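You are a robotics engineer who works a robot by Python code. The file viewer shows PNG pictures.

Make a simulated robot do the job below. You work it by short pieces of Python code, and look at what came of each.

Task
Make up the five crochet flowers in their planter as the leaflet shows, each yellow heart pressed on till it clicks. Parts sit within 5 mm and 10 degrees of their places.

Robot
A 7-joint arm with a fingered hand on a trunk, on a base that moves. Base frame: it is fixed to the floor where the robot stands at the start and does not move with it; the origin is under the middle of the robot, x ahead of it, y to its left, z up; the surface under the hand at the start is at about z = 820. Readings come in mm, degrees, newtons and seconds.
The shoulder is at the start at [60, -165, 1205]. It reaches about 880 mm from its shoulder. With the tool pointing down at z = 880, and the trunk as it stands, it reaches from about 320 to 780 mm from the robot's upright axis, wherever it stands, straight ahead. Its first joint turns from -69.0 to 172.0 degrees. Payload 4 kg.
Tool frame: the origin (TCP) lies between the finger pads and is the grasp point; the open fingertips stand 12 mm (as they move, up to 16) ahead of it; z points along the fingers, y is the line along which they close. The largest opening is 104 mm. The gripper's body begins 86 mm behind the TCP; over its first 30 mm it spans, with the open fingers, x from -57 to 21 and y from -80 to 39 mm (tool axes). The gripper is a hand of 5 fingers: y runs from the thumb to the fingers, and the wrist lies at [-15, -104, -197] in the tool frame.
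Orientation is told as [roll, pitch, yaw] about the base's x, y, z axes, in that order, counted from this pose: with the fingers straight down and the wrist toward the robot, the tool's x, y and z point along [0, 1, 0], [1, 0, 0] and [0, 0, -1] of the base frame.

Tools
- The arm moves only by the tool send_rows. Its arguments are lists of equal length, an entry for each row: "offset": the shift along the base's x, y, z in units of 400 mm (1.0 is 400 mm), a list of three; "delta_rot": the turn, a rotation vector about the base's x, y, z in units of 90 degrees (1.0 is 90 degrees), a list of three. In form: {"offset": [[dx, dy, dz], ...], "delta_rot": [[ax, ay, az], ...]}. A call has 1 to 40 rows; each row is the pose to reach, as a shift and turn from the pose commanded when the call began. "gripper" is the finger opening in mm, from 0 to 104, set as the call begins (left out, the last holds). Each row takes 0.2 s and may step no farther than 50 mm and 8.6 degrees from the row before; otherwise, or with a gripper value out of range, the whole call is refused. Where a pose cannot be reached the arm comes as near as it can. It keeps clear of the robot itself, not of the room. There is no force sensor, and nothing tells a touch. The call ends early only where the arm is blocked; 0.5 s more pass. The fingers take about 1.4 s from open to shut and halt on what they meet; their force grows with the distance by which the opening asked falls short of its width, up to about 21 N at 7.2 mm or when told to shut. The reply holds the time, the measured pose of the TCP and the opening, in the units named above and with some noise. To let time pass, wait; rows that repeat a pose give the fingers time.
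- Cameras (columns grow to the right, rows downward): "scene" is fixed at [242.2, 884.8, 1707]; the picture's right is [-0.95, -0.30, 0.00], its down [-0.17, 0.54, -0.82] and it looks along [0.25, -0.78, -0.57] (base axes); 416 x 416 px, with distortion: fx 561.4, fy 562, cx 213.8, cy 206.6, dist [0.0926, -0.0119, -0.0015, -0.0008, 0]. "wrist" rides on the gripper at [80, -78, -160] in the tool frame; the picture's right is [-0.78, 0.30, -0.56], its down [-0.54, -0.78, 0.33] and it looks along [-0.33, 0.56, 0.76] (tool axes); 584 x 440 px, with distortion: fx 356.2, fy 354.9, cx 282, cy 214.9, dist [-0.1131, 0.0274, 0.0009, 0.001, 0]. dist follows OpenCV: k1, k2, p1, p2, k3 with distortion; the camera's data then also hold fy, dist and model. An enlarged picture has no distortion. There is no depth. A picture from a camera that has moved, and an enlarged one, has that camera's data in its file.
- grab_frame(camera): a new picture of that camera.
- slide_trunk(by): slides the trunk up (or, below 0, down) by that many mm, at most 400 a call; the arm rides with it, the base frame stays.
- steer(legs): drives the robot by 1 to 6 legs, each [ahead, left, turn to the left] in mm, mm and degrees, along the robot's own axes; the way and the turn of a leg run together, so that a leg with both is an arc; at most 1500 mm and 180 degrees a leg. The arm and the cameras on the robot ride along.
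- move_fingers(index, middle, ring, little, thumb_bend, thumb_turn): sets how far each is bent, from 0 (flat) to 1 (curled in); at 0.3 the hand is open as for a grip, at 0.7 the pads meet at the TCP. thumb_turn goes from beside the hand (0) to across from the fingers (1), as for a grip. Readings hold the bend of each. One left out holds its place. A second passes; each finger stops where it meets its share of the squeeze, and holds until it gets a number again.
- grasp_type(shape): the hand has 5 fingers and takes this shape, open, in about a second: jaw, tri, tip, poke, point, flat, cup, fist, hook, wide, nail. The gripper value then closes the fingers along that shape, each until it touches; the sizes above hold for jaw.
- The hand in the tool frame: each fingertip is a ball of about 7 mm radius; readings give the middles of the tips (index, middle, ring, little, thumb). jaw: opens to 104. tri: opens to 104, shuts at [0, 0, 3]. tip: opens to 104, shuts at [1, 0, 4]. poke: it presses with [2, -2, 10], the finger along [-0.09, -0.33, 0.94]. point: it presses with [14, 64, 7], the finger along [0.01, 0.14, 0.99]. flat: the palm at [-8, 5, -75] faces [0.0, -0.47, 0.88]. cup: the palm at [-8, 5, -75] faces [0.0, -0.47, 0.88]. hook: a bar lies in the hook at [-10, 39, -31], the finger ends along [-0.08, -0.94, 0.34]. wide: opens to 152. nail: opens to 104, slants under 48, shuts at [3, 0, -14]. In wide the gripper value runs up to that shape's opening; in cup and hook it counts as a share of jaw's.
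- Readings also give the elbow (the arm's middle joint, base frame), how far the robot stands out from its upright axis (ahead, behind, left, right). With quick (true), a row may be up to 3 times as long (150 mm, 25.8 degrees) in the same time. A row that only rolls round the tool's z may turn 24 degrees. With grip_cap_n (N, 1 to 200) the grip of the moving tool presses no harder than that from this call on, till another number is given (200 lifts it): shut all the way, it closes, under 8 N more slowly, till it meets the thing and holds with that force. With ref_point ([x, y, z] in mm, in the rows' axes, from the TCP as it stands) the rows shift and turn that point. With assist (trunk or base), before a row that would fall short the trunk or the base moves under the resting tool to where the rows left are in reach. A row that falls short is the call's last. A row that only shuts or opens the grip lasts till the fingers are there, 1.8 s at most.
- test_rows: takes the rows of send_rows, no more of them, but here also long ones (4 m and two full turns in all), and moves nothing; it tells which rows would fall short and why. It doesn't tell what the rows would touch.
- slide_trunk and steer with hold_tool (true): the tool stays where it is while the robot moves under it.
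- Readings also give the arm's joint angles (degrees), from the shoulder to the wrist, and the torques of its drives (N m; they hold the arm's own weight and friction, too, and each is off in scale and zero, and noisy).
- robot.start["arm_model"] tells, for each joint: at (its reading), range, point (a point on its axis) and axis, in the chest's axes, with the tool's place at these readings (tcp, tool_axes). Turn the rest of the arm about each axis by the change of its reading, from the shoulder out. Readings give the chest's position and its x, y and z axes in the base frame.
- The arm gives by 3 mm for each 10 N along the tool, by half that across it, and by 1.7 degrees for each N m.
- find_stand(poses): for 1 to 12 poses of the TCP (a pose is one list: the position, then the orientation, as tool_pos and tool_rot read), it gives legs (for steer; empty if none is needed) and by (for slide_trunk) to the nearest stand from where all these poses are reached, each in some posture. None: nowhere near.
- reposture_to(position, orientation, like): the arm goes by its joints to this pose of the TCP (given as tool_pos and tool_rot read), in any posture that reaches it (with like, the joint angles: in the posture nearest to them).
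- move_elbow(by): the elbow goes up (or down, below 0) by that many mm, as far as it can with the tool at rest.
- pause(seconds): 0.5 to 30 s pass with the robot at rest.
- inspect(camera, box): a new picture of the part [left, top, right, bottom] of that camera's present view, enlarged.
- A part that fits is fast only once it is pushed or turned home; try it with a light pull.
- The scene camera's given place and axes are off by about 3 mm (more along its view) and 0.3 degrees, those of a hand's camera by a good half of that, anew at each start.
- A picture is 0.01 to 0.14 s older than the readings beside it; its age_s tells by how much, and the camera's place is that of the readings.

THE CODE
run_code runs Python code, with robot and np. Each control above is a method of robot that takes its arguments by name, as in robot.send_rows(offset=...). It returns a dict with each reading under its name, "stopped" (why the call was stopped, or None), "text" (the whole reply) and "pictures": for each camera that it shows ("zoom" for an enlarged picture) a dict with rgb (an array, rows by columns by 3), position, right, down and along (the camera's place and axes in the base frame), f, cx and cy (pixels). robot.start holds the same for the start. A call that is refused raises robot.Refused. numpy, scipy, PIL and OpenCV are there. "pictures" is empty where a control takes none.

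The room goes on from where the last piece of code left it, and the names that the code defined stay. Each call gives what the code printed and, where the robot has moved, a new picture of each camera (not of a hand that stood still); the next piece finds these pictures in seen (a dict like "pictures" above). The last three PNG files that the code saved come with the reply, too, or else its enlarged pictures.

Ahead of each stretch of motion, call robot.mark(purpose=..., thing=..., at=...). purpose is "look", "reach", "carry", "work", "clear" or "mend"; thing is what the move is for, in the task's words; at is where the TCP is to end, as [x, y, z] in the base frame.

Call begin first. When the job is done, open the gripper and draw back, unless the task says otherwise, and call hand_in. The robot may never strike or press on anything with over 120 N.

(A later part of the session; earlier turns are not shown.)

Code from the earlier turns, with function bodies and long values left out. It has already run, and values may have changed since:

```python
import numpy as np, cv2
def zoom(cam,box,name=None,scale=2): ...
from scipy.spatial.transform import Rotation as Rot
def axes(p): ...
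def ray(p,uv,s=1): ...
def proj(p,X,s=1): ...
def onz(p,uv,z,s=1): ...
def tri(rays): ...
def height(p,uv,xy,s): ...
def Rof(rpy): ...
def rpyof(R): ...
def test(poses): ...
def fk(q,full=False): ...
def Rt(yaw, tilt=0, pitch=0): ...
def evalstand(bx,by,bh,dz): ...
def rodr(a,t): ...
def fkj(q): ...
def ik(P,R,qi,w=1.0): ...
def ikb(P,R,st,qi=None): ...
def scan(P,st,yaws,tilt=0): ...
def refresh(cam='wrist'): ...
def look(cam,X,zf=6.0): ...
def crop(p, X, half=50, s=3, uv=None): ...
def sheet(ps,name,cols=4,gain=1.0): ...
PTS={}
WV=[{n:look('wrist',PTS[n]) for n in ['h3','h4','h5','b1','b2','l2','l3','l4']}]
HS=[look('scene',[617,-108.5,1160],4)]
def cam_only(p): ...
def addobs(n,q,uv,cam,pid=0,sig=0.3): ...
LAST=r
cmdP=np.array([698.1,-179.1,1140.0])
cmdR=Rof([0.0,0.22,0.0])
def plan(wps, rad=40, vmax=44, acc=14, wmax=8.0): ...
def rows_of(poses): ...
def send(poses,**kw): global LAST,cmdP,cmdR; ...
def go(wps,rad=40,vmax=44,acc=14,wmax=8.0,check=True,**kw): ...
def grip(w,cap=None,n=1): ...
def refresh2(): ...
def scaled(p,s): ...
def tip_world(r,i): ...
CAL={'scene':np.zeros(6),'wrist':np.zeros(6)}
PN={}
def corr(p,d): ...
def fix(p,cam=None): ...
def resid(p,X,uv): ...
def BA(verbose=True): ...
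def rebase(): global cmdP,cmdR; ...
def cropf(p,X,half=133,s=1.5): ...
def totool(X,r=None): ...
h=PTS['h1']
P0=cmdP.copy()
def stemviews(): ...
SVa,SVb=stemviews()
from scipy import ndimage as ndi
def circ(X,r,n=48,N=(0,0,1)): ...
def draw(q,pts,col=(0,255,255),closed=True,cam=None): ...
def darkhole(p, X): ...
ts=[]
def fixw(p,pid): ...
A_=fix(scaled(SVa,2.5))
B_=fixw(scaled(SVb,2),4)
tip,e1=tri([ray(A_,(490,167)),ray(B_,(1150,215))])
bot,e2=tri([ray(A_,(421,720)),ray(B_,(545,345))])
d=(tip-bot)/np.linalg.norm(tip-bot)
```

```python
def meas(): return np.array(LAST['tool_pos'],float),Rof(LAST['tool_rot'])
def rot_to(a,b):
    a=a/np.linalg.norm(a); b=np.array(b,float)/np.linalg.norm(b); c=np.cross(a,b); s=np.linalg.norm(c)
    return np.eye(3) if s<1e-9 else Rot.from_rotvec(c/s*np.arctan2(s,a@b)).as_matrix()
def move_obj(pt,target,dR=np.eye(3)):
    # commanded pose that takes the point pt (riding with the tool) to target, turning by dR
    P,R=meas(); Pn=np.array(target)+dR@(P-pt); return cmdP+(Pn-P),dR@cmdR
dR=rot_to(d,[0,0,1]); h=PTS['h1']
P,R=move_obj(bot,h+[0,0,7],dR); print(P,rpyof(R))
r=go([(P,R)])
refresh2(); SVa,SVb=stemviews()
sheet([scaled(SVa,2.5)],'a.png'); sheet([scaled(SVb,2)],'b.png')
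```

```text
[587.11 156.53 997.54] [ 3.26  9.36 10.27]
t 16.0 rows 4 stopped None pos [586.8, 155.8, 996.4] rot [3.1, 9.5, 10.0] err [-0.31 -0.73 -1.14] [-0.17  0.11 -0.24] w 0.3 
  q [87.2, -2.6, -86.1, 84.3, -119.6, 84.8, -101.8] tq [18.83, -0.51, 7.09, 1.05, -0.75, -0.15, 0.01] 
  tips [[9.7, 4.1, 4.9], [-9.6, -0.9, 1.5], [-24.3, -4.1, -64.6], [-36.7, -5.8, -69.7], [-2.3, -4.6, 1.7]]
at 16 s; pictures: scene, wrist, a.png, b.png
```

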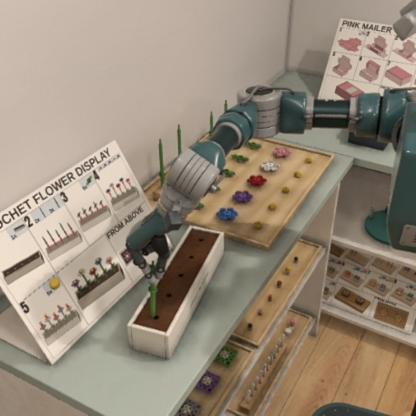

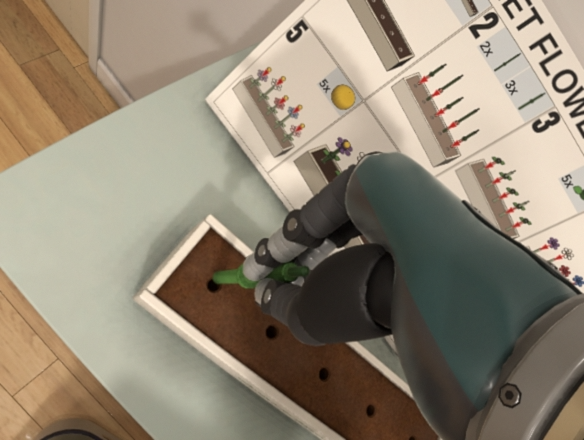

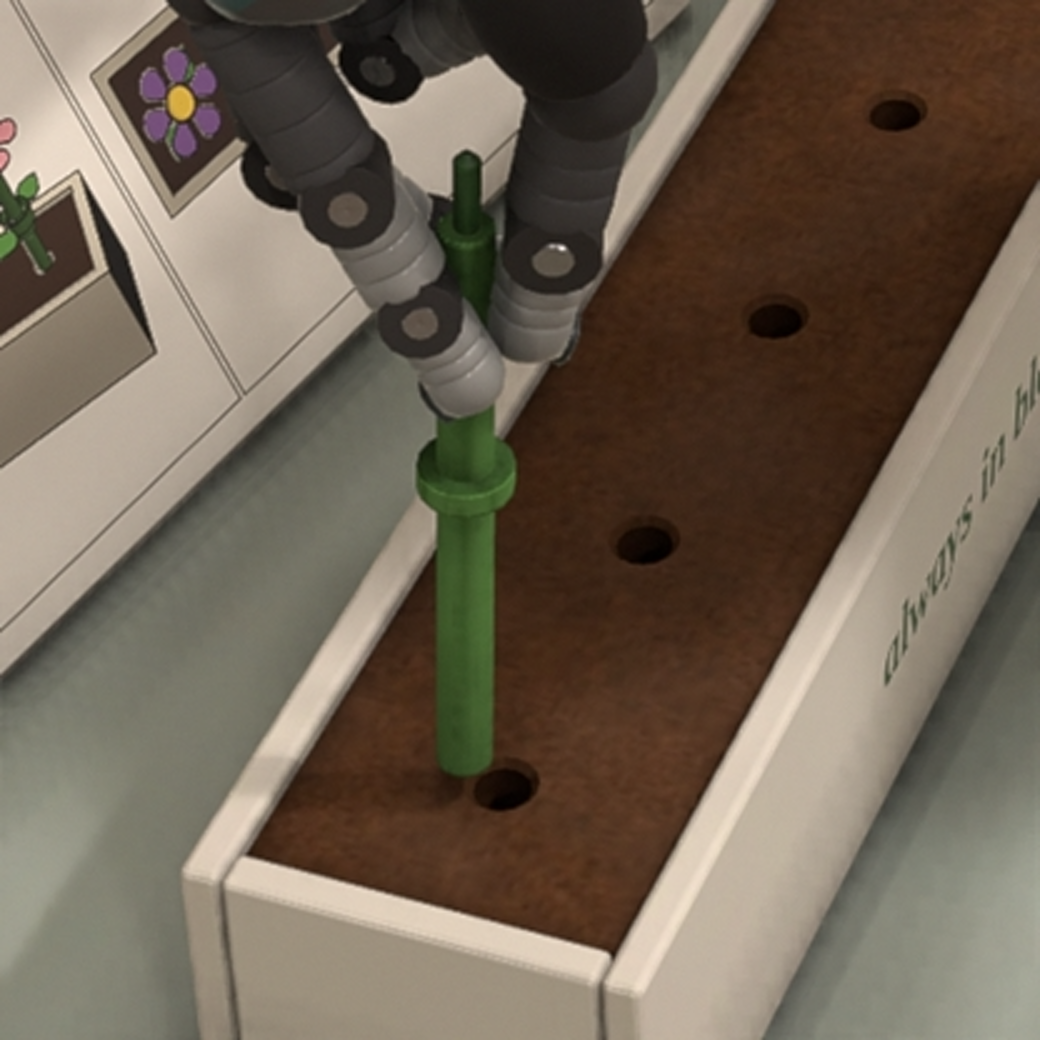

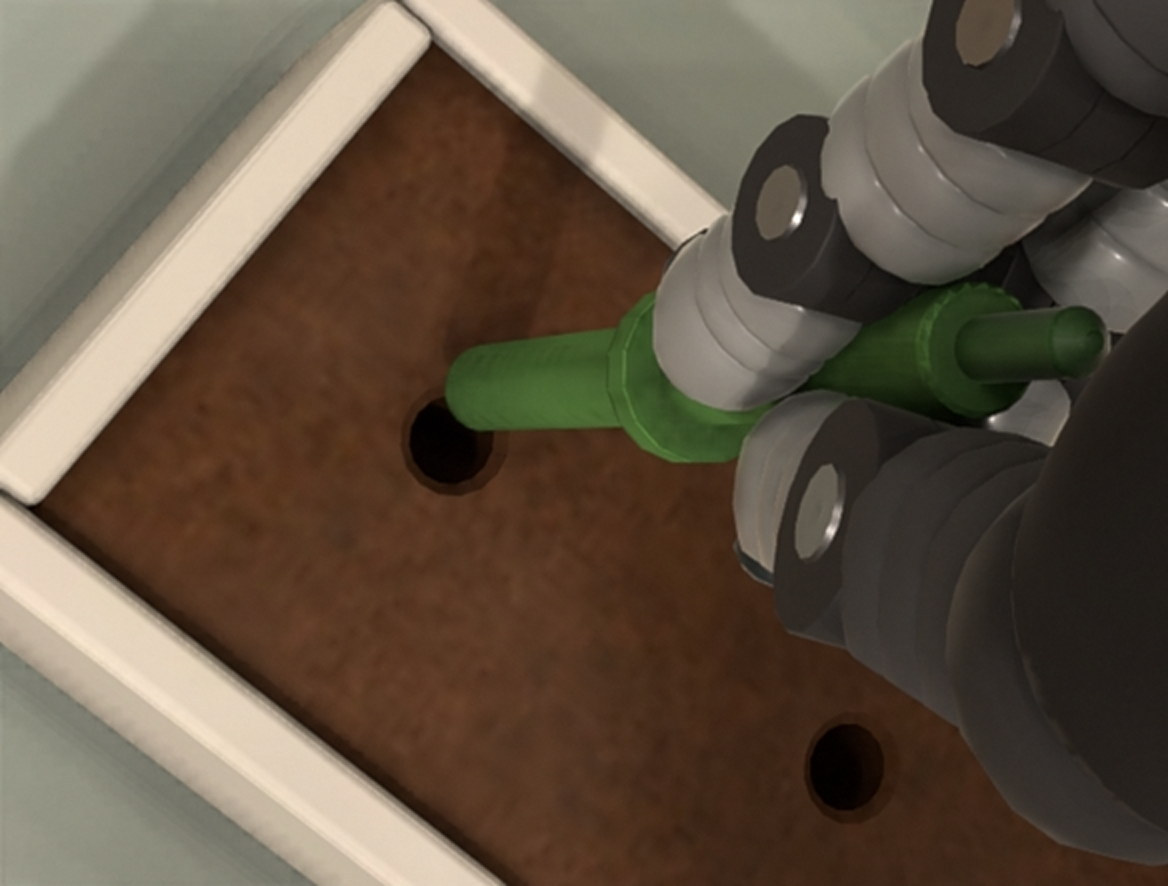

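```python
A_=fix(scaled(SVa,2.5)); B_=fix(scaled(SVb,2))
print('hole',proj(A_,PTS['h1']),proj(B_,PTS['h1']),proj(B_,PTS['h2']))
tip,e1=tri([ray(A_,(467,154)),ray(B_,(1094,340))]); bot,e2=tri([ray(A_,(465,757)),ray(B_,(479,389))])
print(tip,e1,bot,e2,np.linalg.norm(tip-bot),totool(tip),totool(bot))
d=(tip-bot)/np.linalg.norm(tip-bot); print(d,np.degrees(np.arccos(d[2])), bot-PTS['h1'])
for q in (A_,B_):
    draw(q,circ(PTS['h1'],7)); draw(q,circ(bot,4.75,N=d),(255,0,0)); draw(q,circ(tip-15.5*d,4.75,N=d),(255,0,0)); draw(q,circ(tip-69*d,8,N=d),(255,0,0))
sheet([A_],'a.png'); sheet([B_],'b.png')
```

```text
hole [502.87 784.69] [452.99 425.76] [852.11 755.82]
[ 590.83  153.39 1029.3 ] [0.43, 0.43] [597.02 158.68 892.18] [1.19, 1.19] 137.35998716986728 [ -1.28  -1.92 -33.15] [ -4.41  27.62 100.96]
[-0.05 -0.04  1.  ] 3.3943736370105713 [4.85 1.75 6.85]
at 16 s; pictures: a.png, b.png
```

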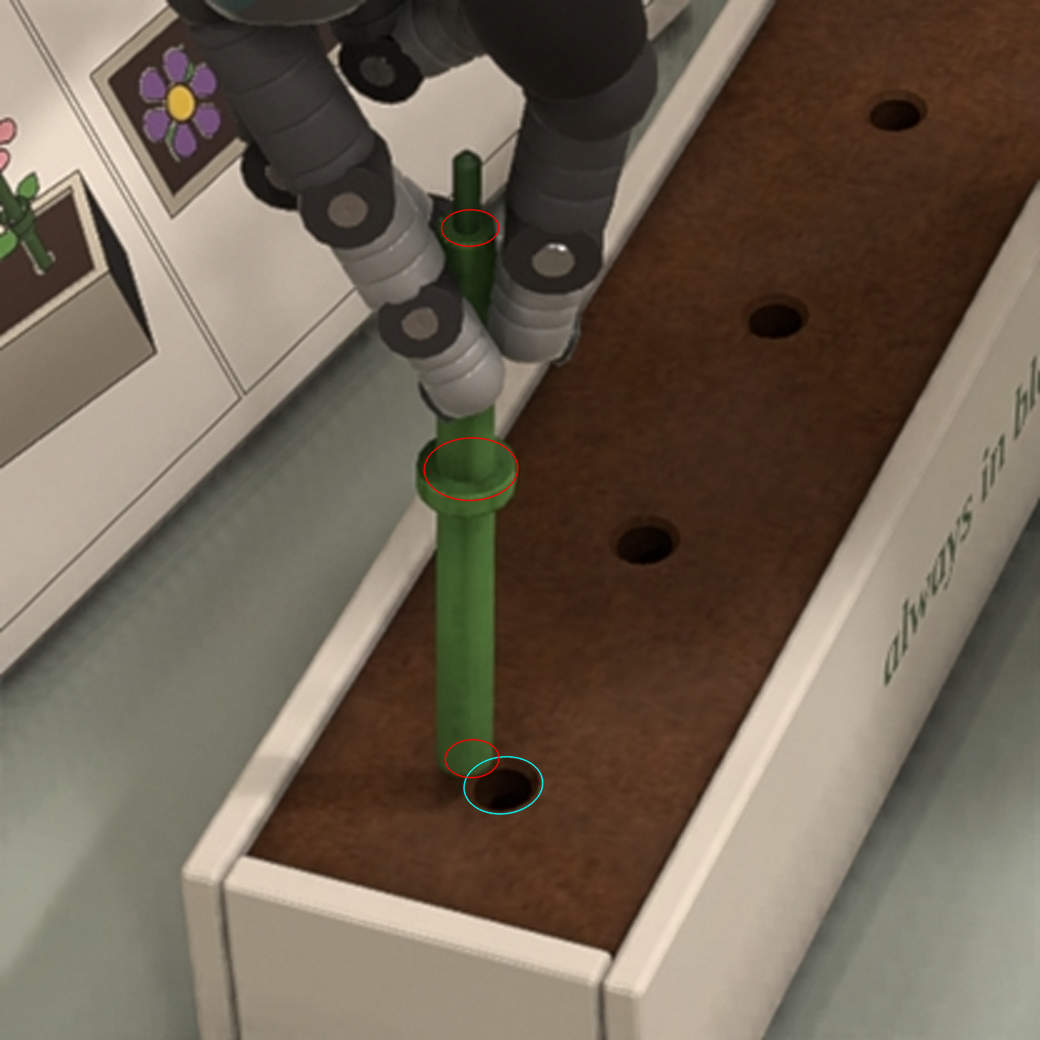

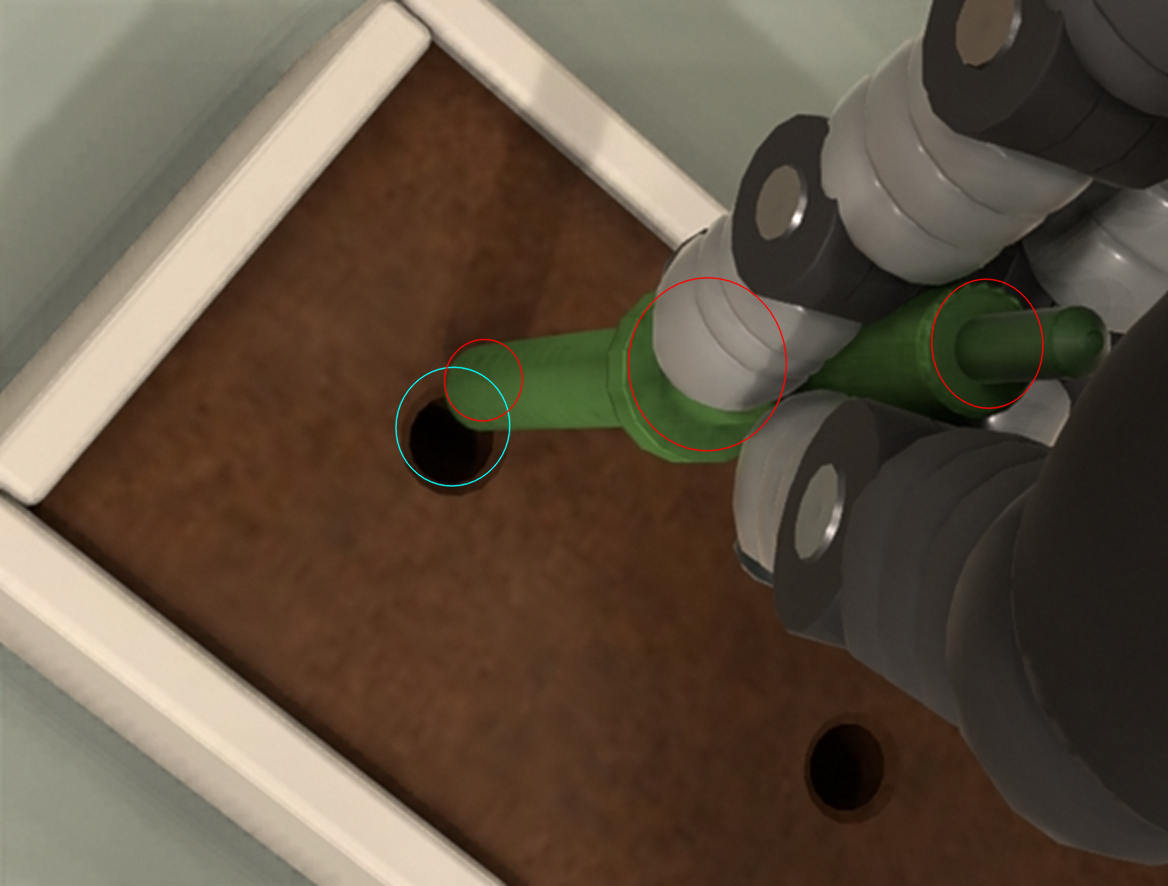

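```python
def shifted(q,X,uv):
    # re-aim the picture so that the known point X falls on uv
    q=dict(q); dv=np.array(uv)-proj(q,X); o,d0=ray(q,uv); d1=np.array(X)-o; Rr=rot_to(d0,d1)
    for k in ('right','down','along'): q[k]=Rr@np.array(q[k])
    return q
A2=shifted(A_,PTS['h1'],(506.5,784)); B2=shifted(B_,PTS['h1'],(455,439))
tip,e1=tri([ray(A2,(467,154)),ray(B2,(1094,340))]); bot,e2=tri([ray(A2,(465,757)),ray(B2,(480,388))])
d=(tip-bot)/np.linalg.norm(tip-bot); print(tip,e1,bot,e2,np.linalg.norm(tip-bot),d,bot-PTS['h1'])
```

```text
[ 591.15  154.23 1029.78] [0.38, 0.38] [597.61 159.86 893.06] [0.78, 0.78] 136.98042517708438 [-0.05 -0.04  1.  ] [5.44 2.93 7.74]
at 16 s; pictures: none, as the robot has not moved
```

```python
bot=PTS['h1']+[5.7,2.2,7.0]
P,R=move_obj(bot,PTS['h1']+[0,0,1.5],rot_to(d,[0,0,1]))
r=go([(P,R)])
refresh2(); SVa,SVb=stemviews()
sheet([scaled(SVa,2.5)],'a.png'); sheet([scaled(SVb,2)],'b.png')
```

```text
t 17.1 rows 2 stopped None pos [585.8, 156.6, 990.8] rot [1.3, 12.4, 9.7] err [-0.53 -2.02 -1.69] [-0.06 -0.05 -0.19] w 0.3 
  q [87.1, -4.4, -86.2, 80.8, -117.2, 86.1, -104.0] tq [18.84, 0.39, 6.74, 0.45, -0.6, -0.25, -0.08] 
  tips [[10.0, 3.0, 4.0], [-9.6, -0.9, 1.5], [-24.3, -4.1, -64.6], [-36.7, -5.8, -69.7], [-2.3, -4.6, 1.7]]
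at 17 s; pictures: scene, wrist, a.png, b.png
```

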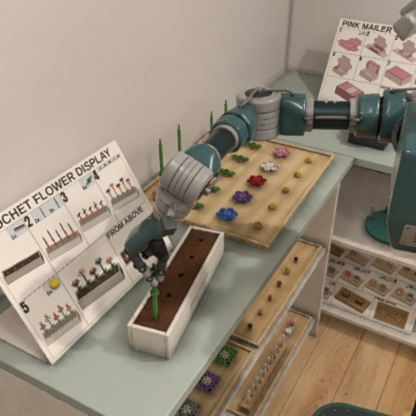

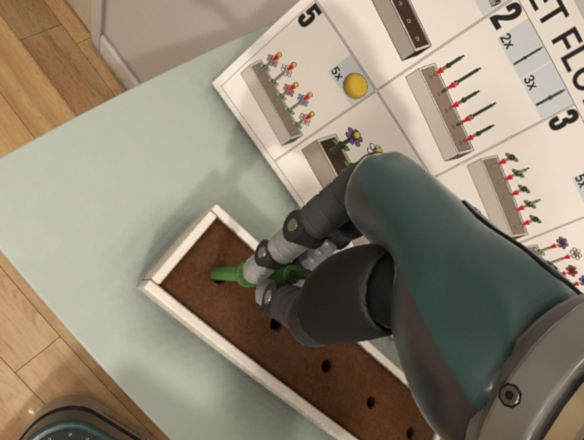

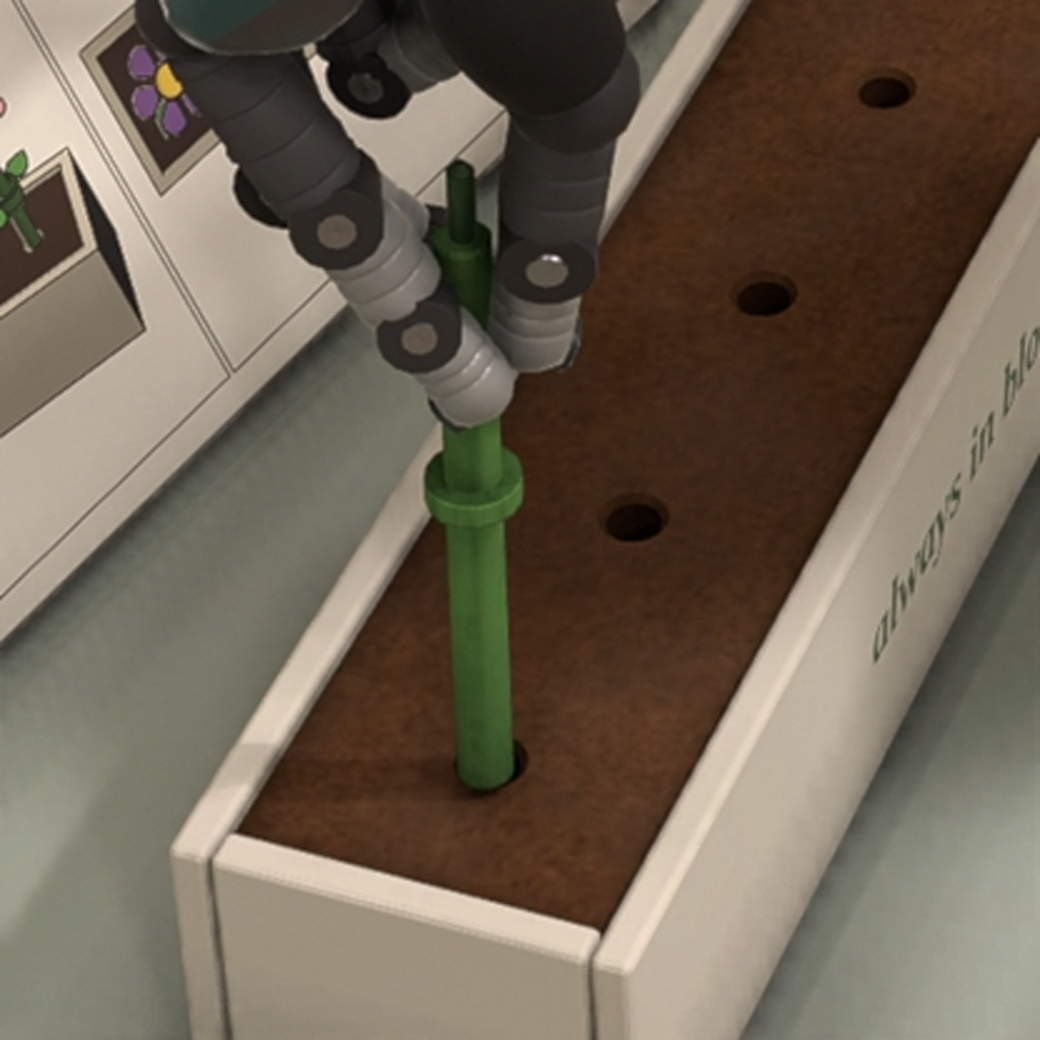

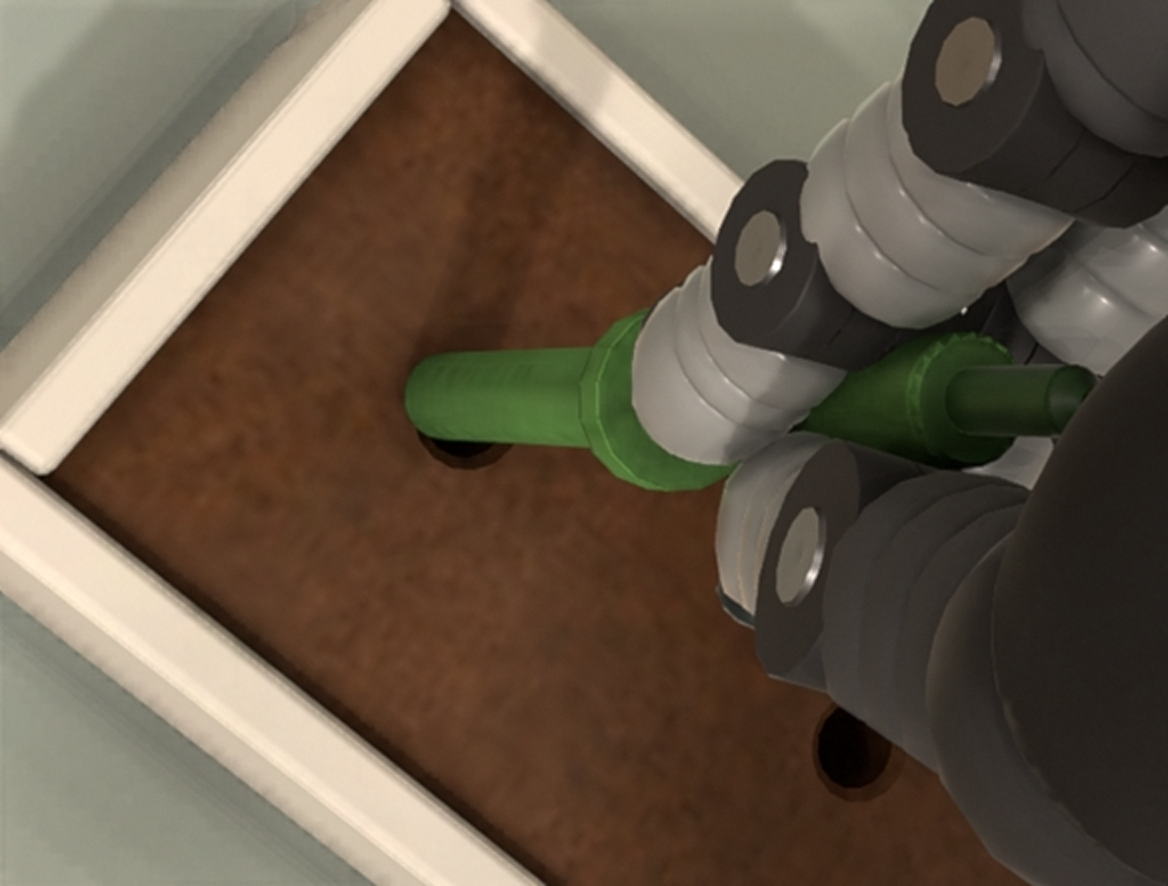

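```python
A_=fix(scaled(SVa,2.5)); B_=fix(scaled(SVb,2))
print(proj(A_,PTS['h2']),proj(B_,PTS['h2']),proj(A_,PTS['h1']),proj(B_,PTS['h1']))
A2=shifted(A_,PTS['h1'],proj(A_,PTS['h1'])+[3.5,-0.7]); B2=shifted(B_,PTS['h1'],(467,415))
tip,e1=tri([ray(A2,(460,164)),ray(B2,(1084,399))]); bot,e2=tri([ray(A2,(485,771)),ray(B2,(446,397))])
d=(tip-bot)/np.linalg.norm(tip-bot); print(tip,e1,bot,e2,np.linalg.norm(tip-bot),d,bot-PTS['h1'])
for z in (0,1,2): print(onz(A2,(485,771),PTS['h1'][2]+z)-PTS['h1'],onz(B2,(446,397),PTS['h1'][2]+z)-PTS['h1'])
```

```text
[634.12 517.32] [866.6  743.36] [491.87 762.19] [474.06 408.43]
[ 589.76  156.45 1024.94] [0.39, 0.39] [592.26 160.62 886.49] [0.28, 0.28] 138.53586379422603 [-0.02 -0.03  1.  ] [0.1  3.69 1.16]
[0.87 2.72 0.  ] [0.08 3.35 0.  ]
[0.45 3.6  1.  ] [-0.14  3.58  1.  ]
[0.02 4.48 2.  ] [-0.35  3.8   2.  ]
at 17 s; pictures: none, as the robot has not moved
```

```python
bot=PTS['h1']+[0.2,3.6,1.1]; dR=rot_to(d,[0,0,1])
P,R=move_obj(bot,PTS['h1']+[-0.3,-0.2,1.3],dR)
r=send([(P,R),(P+[0,0,-2],R),(P+[0,0,-7],R)])
refresh2(); SVa,SVb=stemviews()
sheet([scaled(SVa,2.5)],'a.png'); sheet([scaled(SVb,2)],'b.png')
```

```text
t 18.0 rows 3 stopped None pos [586.7, 157.2, 984.6] rot [-0.5, 13.7, 9.4] err [-1.02 -0.77 -1.27] [-0.29 -0.1  -0.08] w 0.3 
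  q [87.0, -5.9, -86.9, 78.3, -116.4, 86.8, -105.4] tq [18.57, -0.5, 6.3, 0.89, -0.68, -0.23, 0.02] 
  tips [[10.0, 3.0, 4.0], [-9.6, -0.9, 1.5], [-24.3, -4.1, -64.6], [-36.7, -5.8, -69.7], [-2.3, -4.6, 1.7]]
at 18 s; pictures: scene, wrist, a.png, b.png
```

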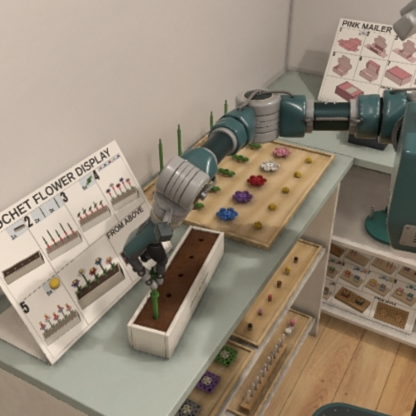

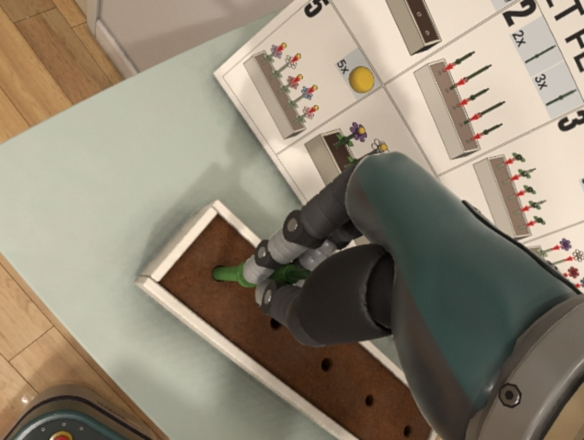

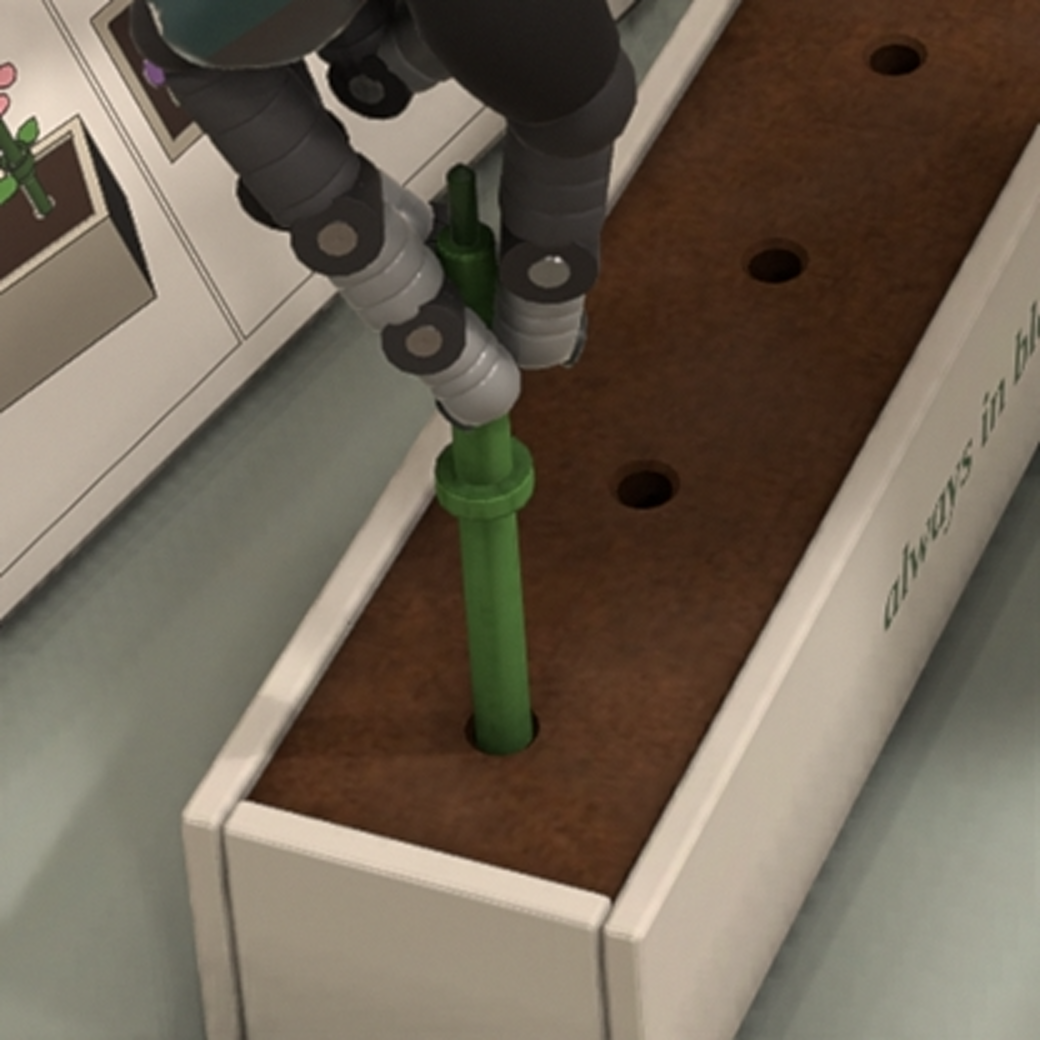

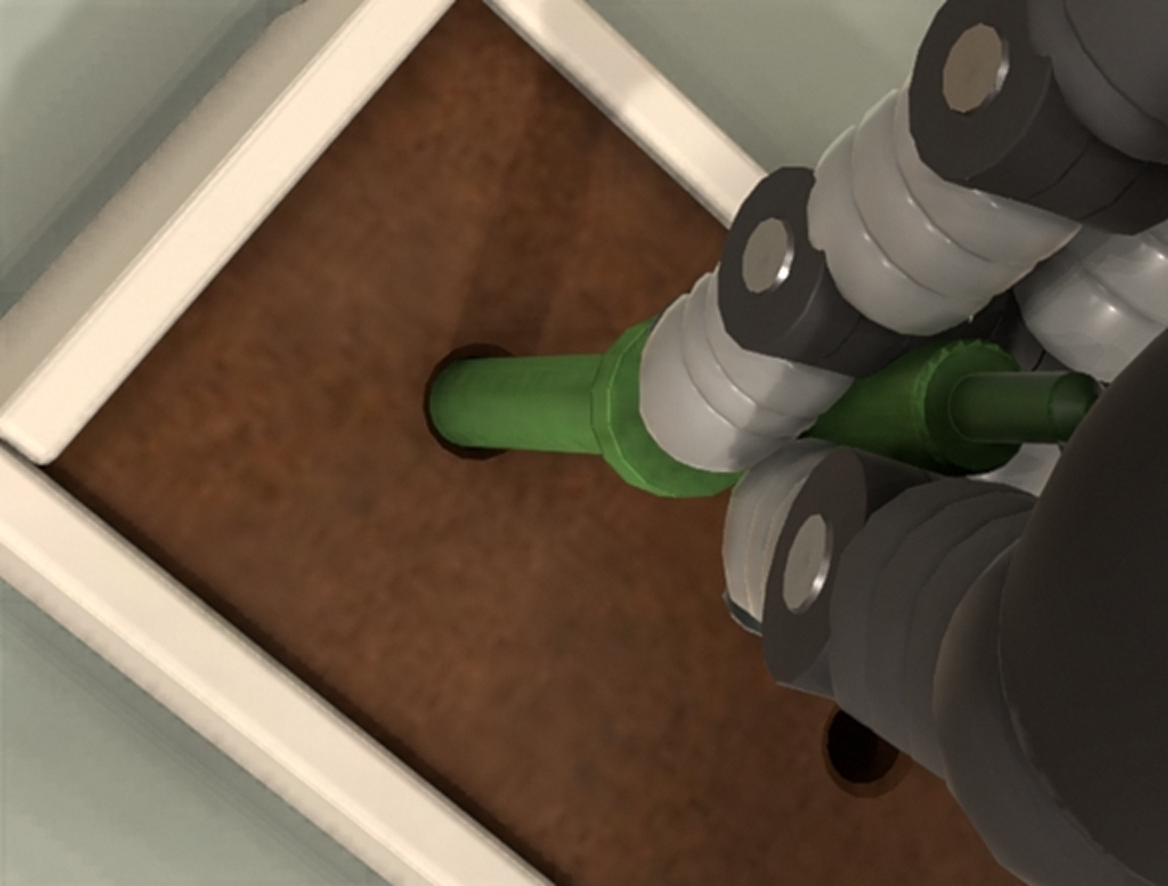

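```python
r=go([(cmdP+[0,0,-33],cmdR,10)],acc=8)
refresh2()
SVa=look('scene',PTS['h1']+[0,0,55],4.5); A_=fix(scaled(SVa,2.5))
for z in (0,20,30,90,100): draw(A_,circ(PTS['h1']+[0,0,z],8 if z<50 else 2.2))
sheet([A_],'a.png')
```

```text
t 19.2 rows 5 stopped None pos [585.7, 157.7, 950.2] rot [-0.5, 13.7, 9.4] err [-2.02 -0.27 -2.67] [-0.29 -0.1  -0.08] w 0.3 
  q [84.3, -5.7, -89.6, 78.2, -118.6, 84.1, -104.3] tq [19.3, -0.14, 6.46, 0.79, -0.55, -0.18, -0.02] 
  tips [[10.0, 3.0, 4.0], [-9.6, -0.9, 1.5], [-24.3, -4.1, -64.6], [-36.7, -5.8, -69.7], [-2.3, -4.6, 1.7]]
at 19 s; pictures: scene, wrist, a.png
```

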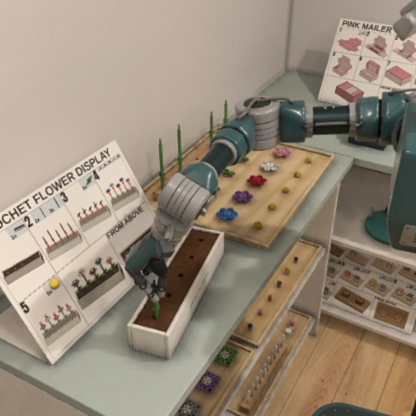

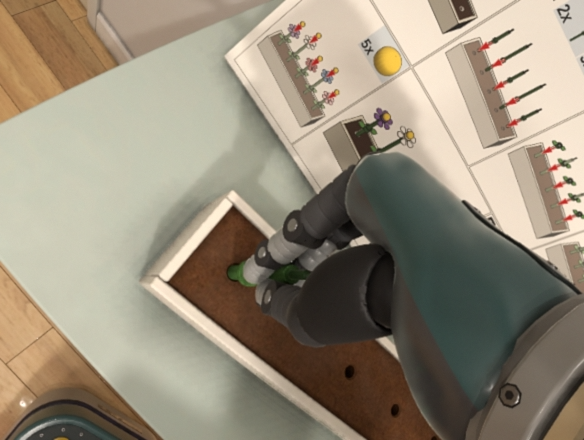

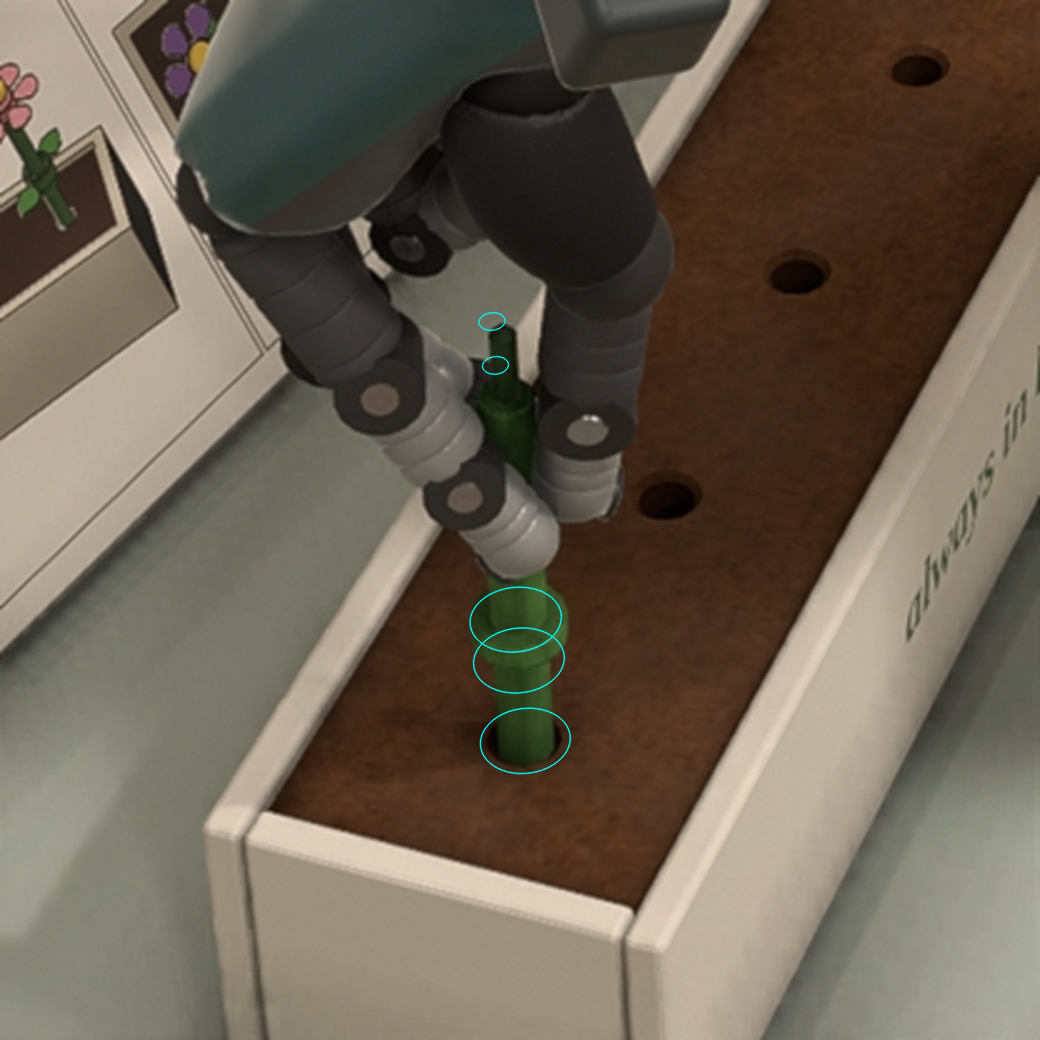

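```python
robot.mark(purpose='work',thing='short stem',at=[586,157,944])
r=go([(cmdP+[0.7,0,-6],cmdR,4)],acc=8)
refresh2()
SVa=look('scene',PTS['h1']+[0,0,55],4.5); A_=fix(scaled(SVa,2.5))
for z in (0,20,30,90,100): draw(A_,circ(PTS['h1']+[0,0,z],8 if z<50 else 2.2))
sheet([A_],'a.png')
```

```text
t 20.1 rows 2 stopped None pos [586.0, 156.6, 948.4] rot [-0.3, 13.5, 9.3] err [-2.42 -1.37  1.53] [-0.06 -0.26 -0.23] w 0.3 
  q [84.1, -5.8, -89.7, 77.6, -118.9, 83.6, -104.6] tq [14.62, -0.63, 3.91, 0.15, -0.13, -0.17, -0.06] 
  tips [[9.3, 1.1, 2.9], [-9.5, -2.3, 2.1], [-24.3, -4.1, -64.6], [-36.7, -5.8, -69.7], [-2.3, -4.6, 1.7]]
at 20 s; pictures: scene, wrist, a.png
```

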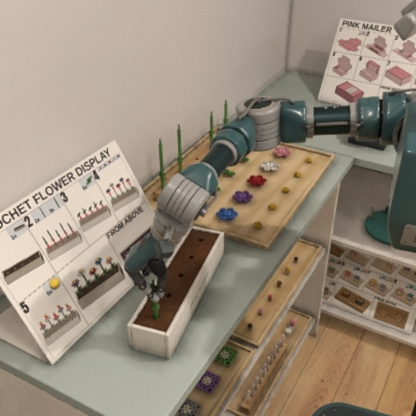

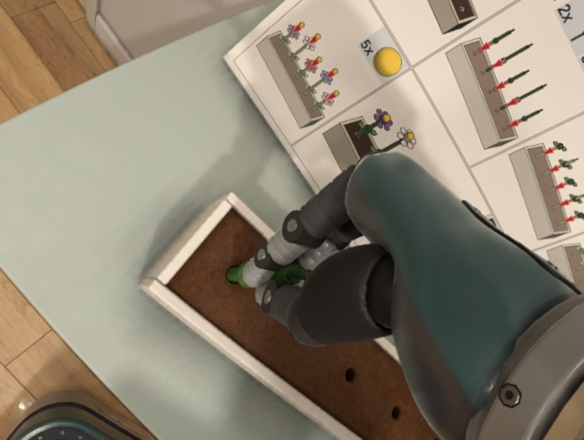

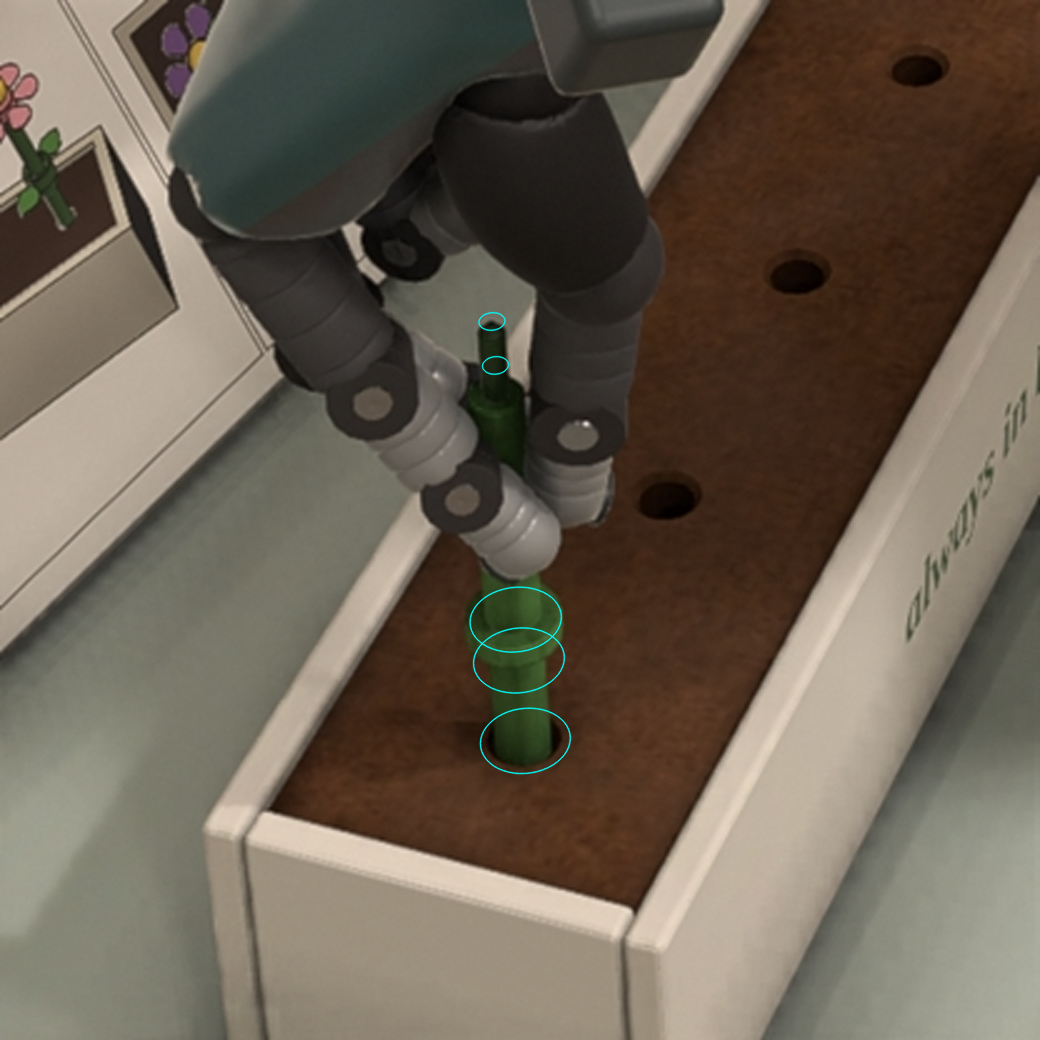

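```python
robot.mark(purpose='clear',thing='short stem',at=[586,157,1010])
r=grip(30)
refresh2()
SVa=look('scene',PTS['h1']+[0,0,55],4.5); A_=fix(scaled(SVa,2.5))
for z in (0,20,30,90,100): draw(A_,circ(PTS['h1']+[0,0,z],8 if z<50 else 2.2))
for n in ('h2','h3','h4'): draw(A_,circ(PTS[n],6.3))
sheet([A_],'a.png')
```

```text
t 22.3 rows 1 stopped None pos [584.3, 155.2, 945.9] rot [-0.2, 13.7, 9.2] err [-4.12 -2.77 -0.97] [ 0.   -0.05 -0.35] w 30.0 
  q [84.0, -5.4, -90.0, 78.6, -118.9, 83.7, -104.0] tq [19.66, 0.0, 6.84, 0.64, -0.54, -0.09, -0.04] 
  tips [[9.4, 22.1, 4.6], [-8.6, 22.4, 3.6], [-24.4, -7.3, -54.9], [-37.0, -7.9, -62.1], [-0.5, -23.6, 2.7]]
at 22 s; pictures: scene, wrist, a.png
```

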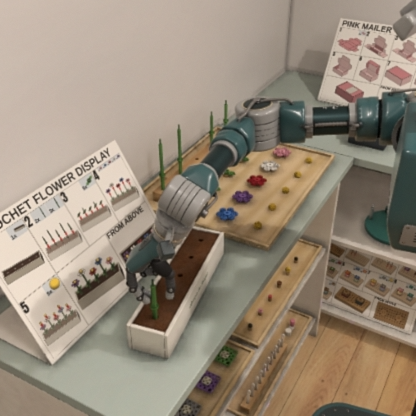

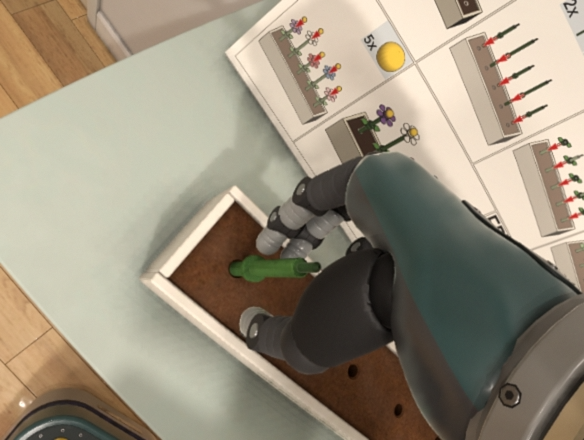

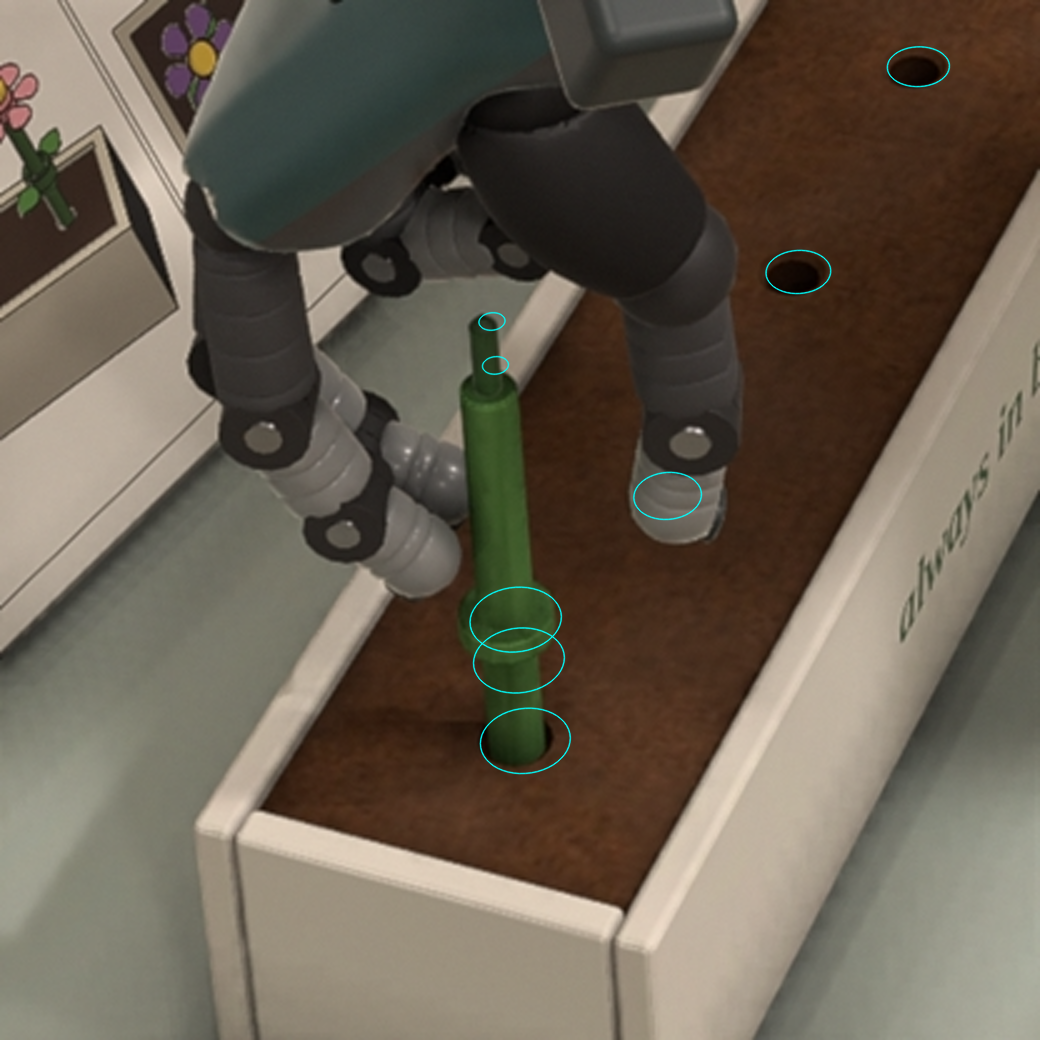

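```python
rebase(); s=PTS['s2']
robot.mark(purpose='reach',thing='long stem',at=[s[0],s[1],982])
r=go([(cmdP+[0,0,75],cmdR),([680,-250,1075],Rt(-8)),([s[0],s[1],1050],Rt(-15))],rad=[30,100])
r=robot.grasp_type(shape='tip'); print(r['text']); LAST=r
refresh2()
WV.append({n:look('wrist',PTS[n]) for n in ['s1','s2']})
sheet([cropf(p,PTS[n]) for n,p in WV[5].items()],'a.png',3,1.2)
HS.append(look('scene',np.array(LAST['tool_pos'])+[0,0,10],5))
sheet([scaled(HS[-1],2)],'c.png')
sheet([scaled(look('scene',PTS['h2']+[0,0,20],4),2.5)],'b.png')
```

```text
t 27.0 rows 18 stopped None pos [754.9, -414.0, 1046.8] rot [-0.1, -0.3, -15.2] err [ 1.56  2.17 -3.2 ] [-0.17 -0.26 -0.2 ] w 30.0 
  q [89.7, 56.0, -82.2, 79.8, -115.8, 68.5, -138.2] tq [18.07, 0.11, 6.88, 0.18, -0.63, -0.52, -0.02] 
  tips [[9.4, 22.1, 4.6], [-8.6, 22.4, 3.6], [-24.4, -7.3, -54.9], [-37.0, -7.9, -62.1], [-0.5, -23.6, 2.7]]
t: 27.9
tool_pos: [754.8, -414.0, 1046.9]
tool_rot: [-0.1, -0.3, -15.2]
width: 95.1
shape: tip
bend: [0.32, 0.91, 0.95, 0.96, 0.34, 0.98]
fingertips: [[0.4, 55.8, 2.7], [-9.2, -4.7, -43.9], [-24.4, -7.3, -54.9], [-37.0, -7.9, -62.1], [-0.2, -59.5, 1.8]]
joint angles: [89.7, 56.0, -82.2, 79.8, -115.9, 68.5, -138.2]
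joint torques: [18.22, 0.51, 7.01, 0.15, -0.55, -0.59, -0.05]
elbow: [350.2, -508.2, 1207.5]
trunk travel left (down, up): [-700.0, 210.0]
robot x, y, heading: [84.4, -69.7, -0.0]
stands out: [739.0, 240.0, 240.0, 507.0]
chest position: [83.6, -74.4, 1206.2]
chest axes: [[1.0, 0.0001, -0.0028], [0.0, 1.0, 0.0035], [0.0028, -0.0035, 1.0]]
at 31 s; pictures: scene, wrist, a.png, c.png, b.png
```

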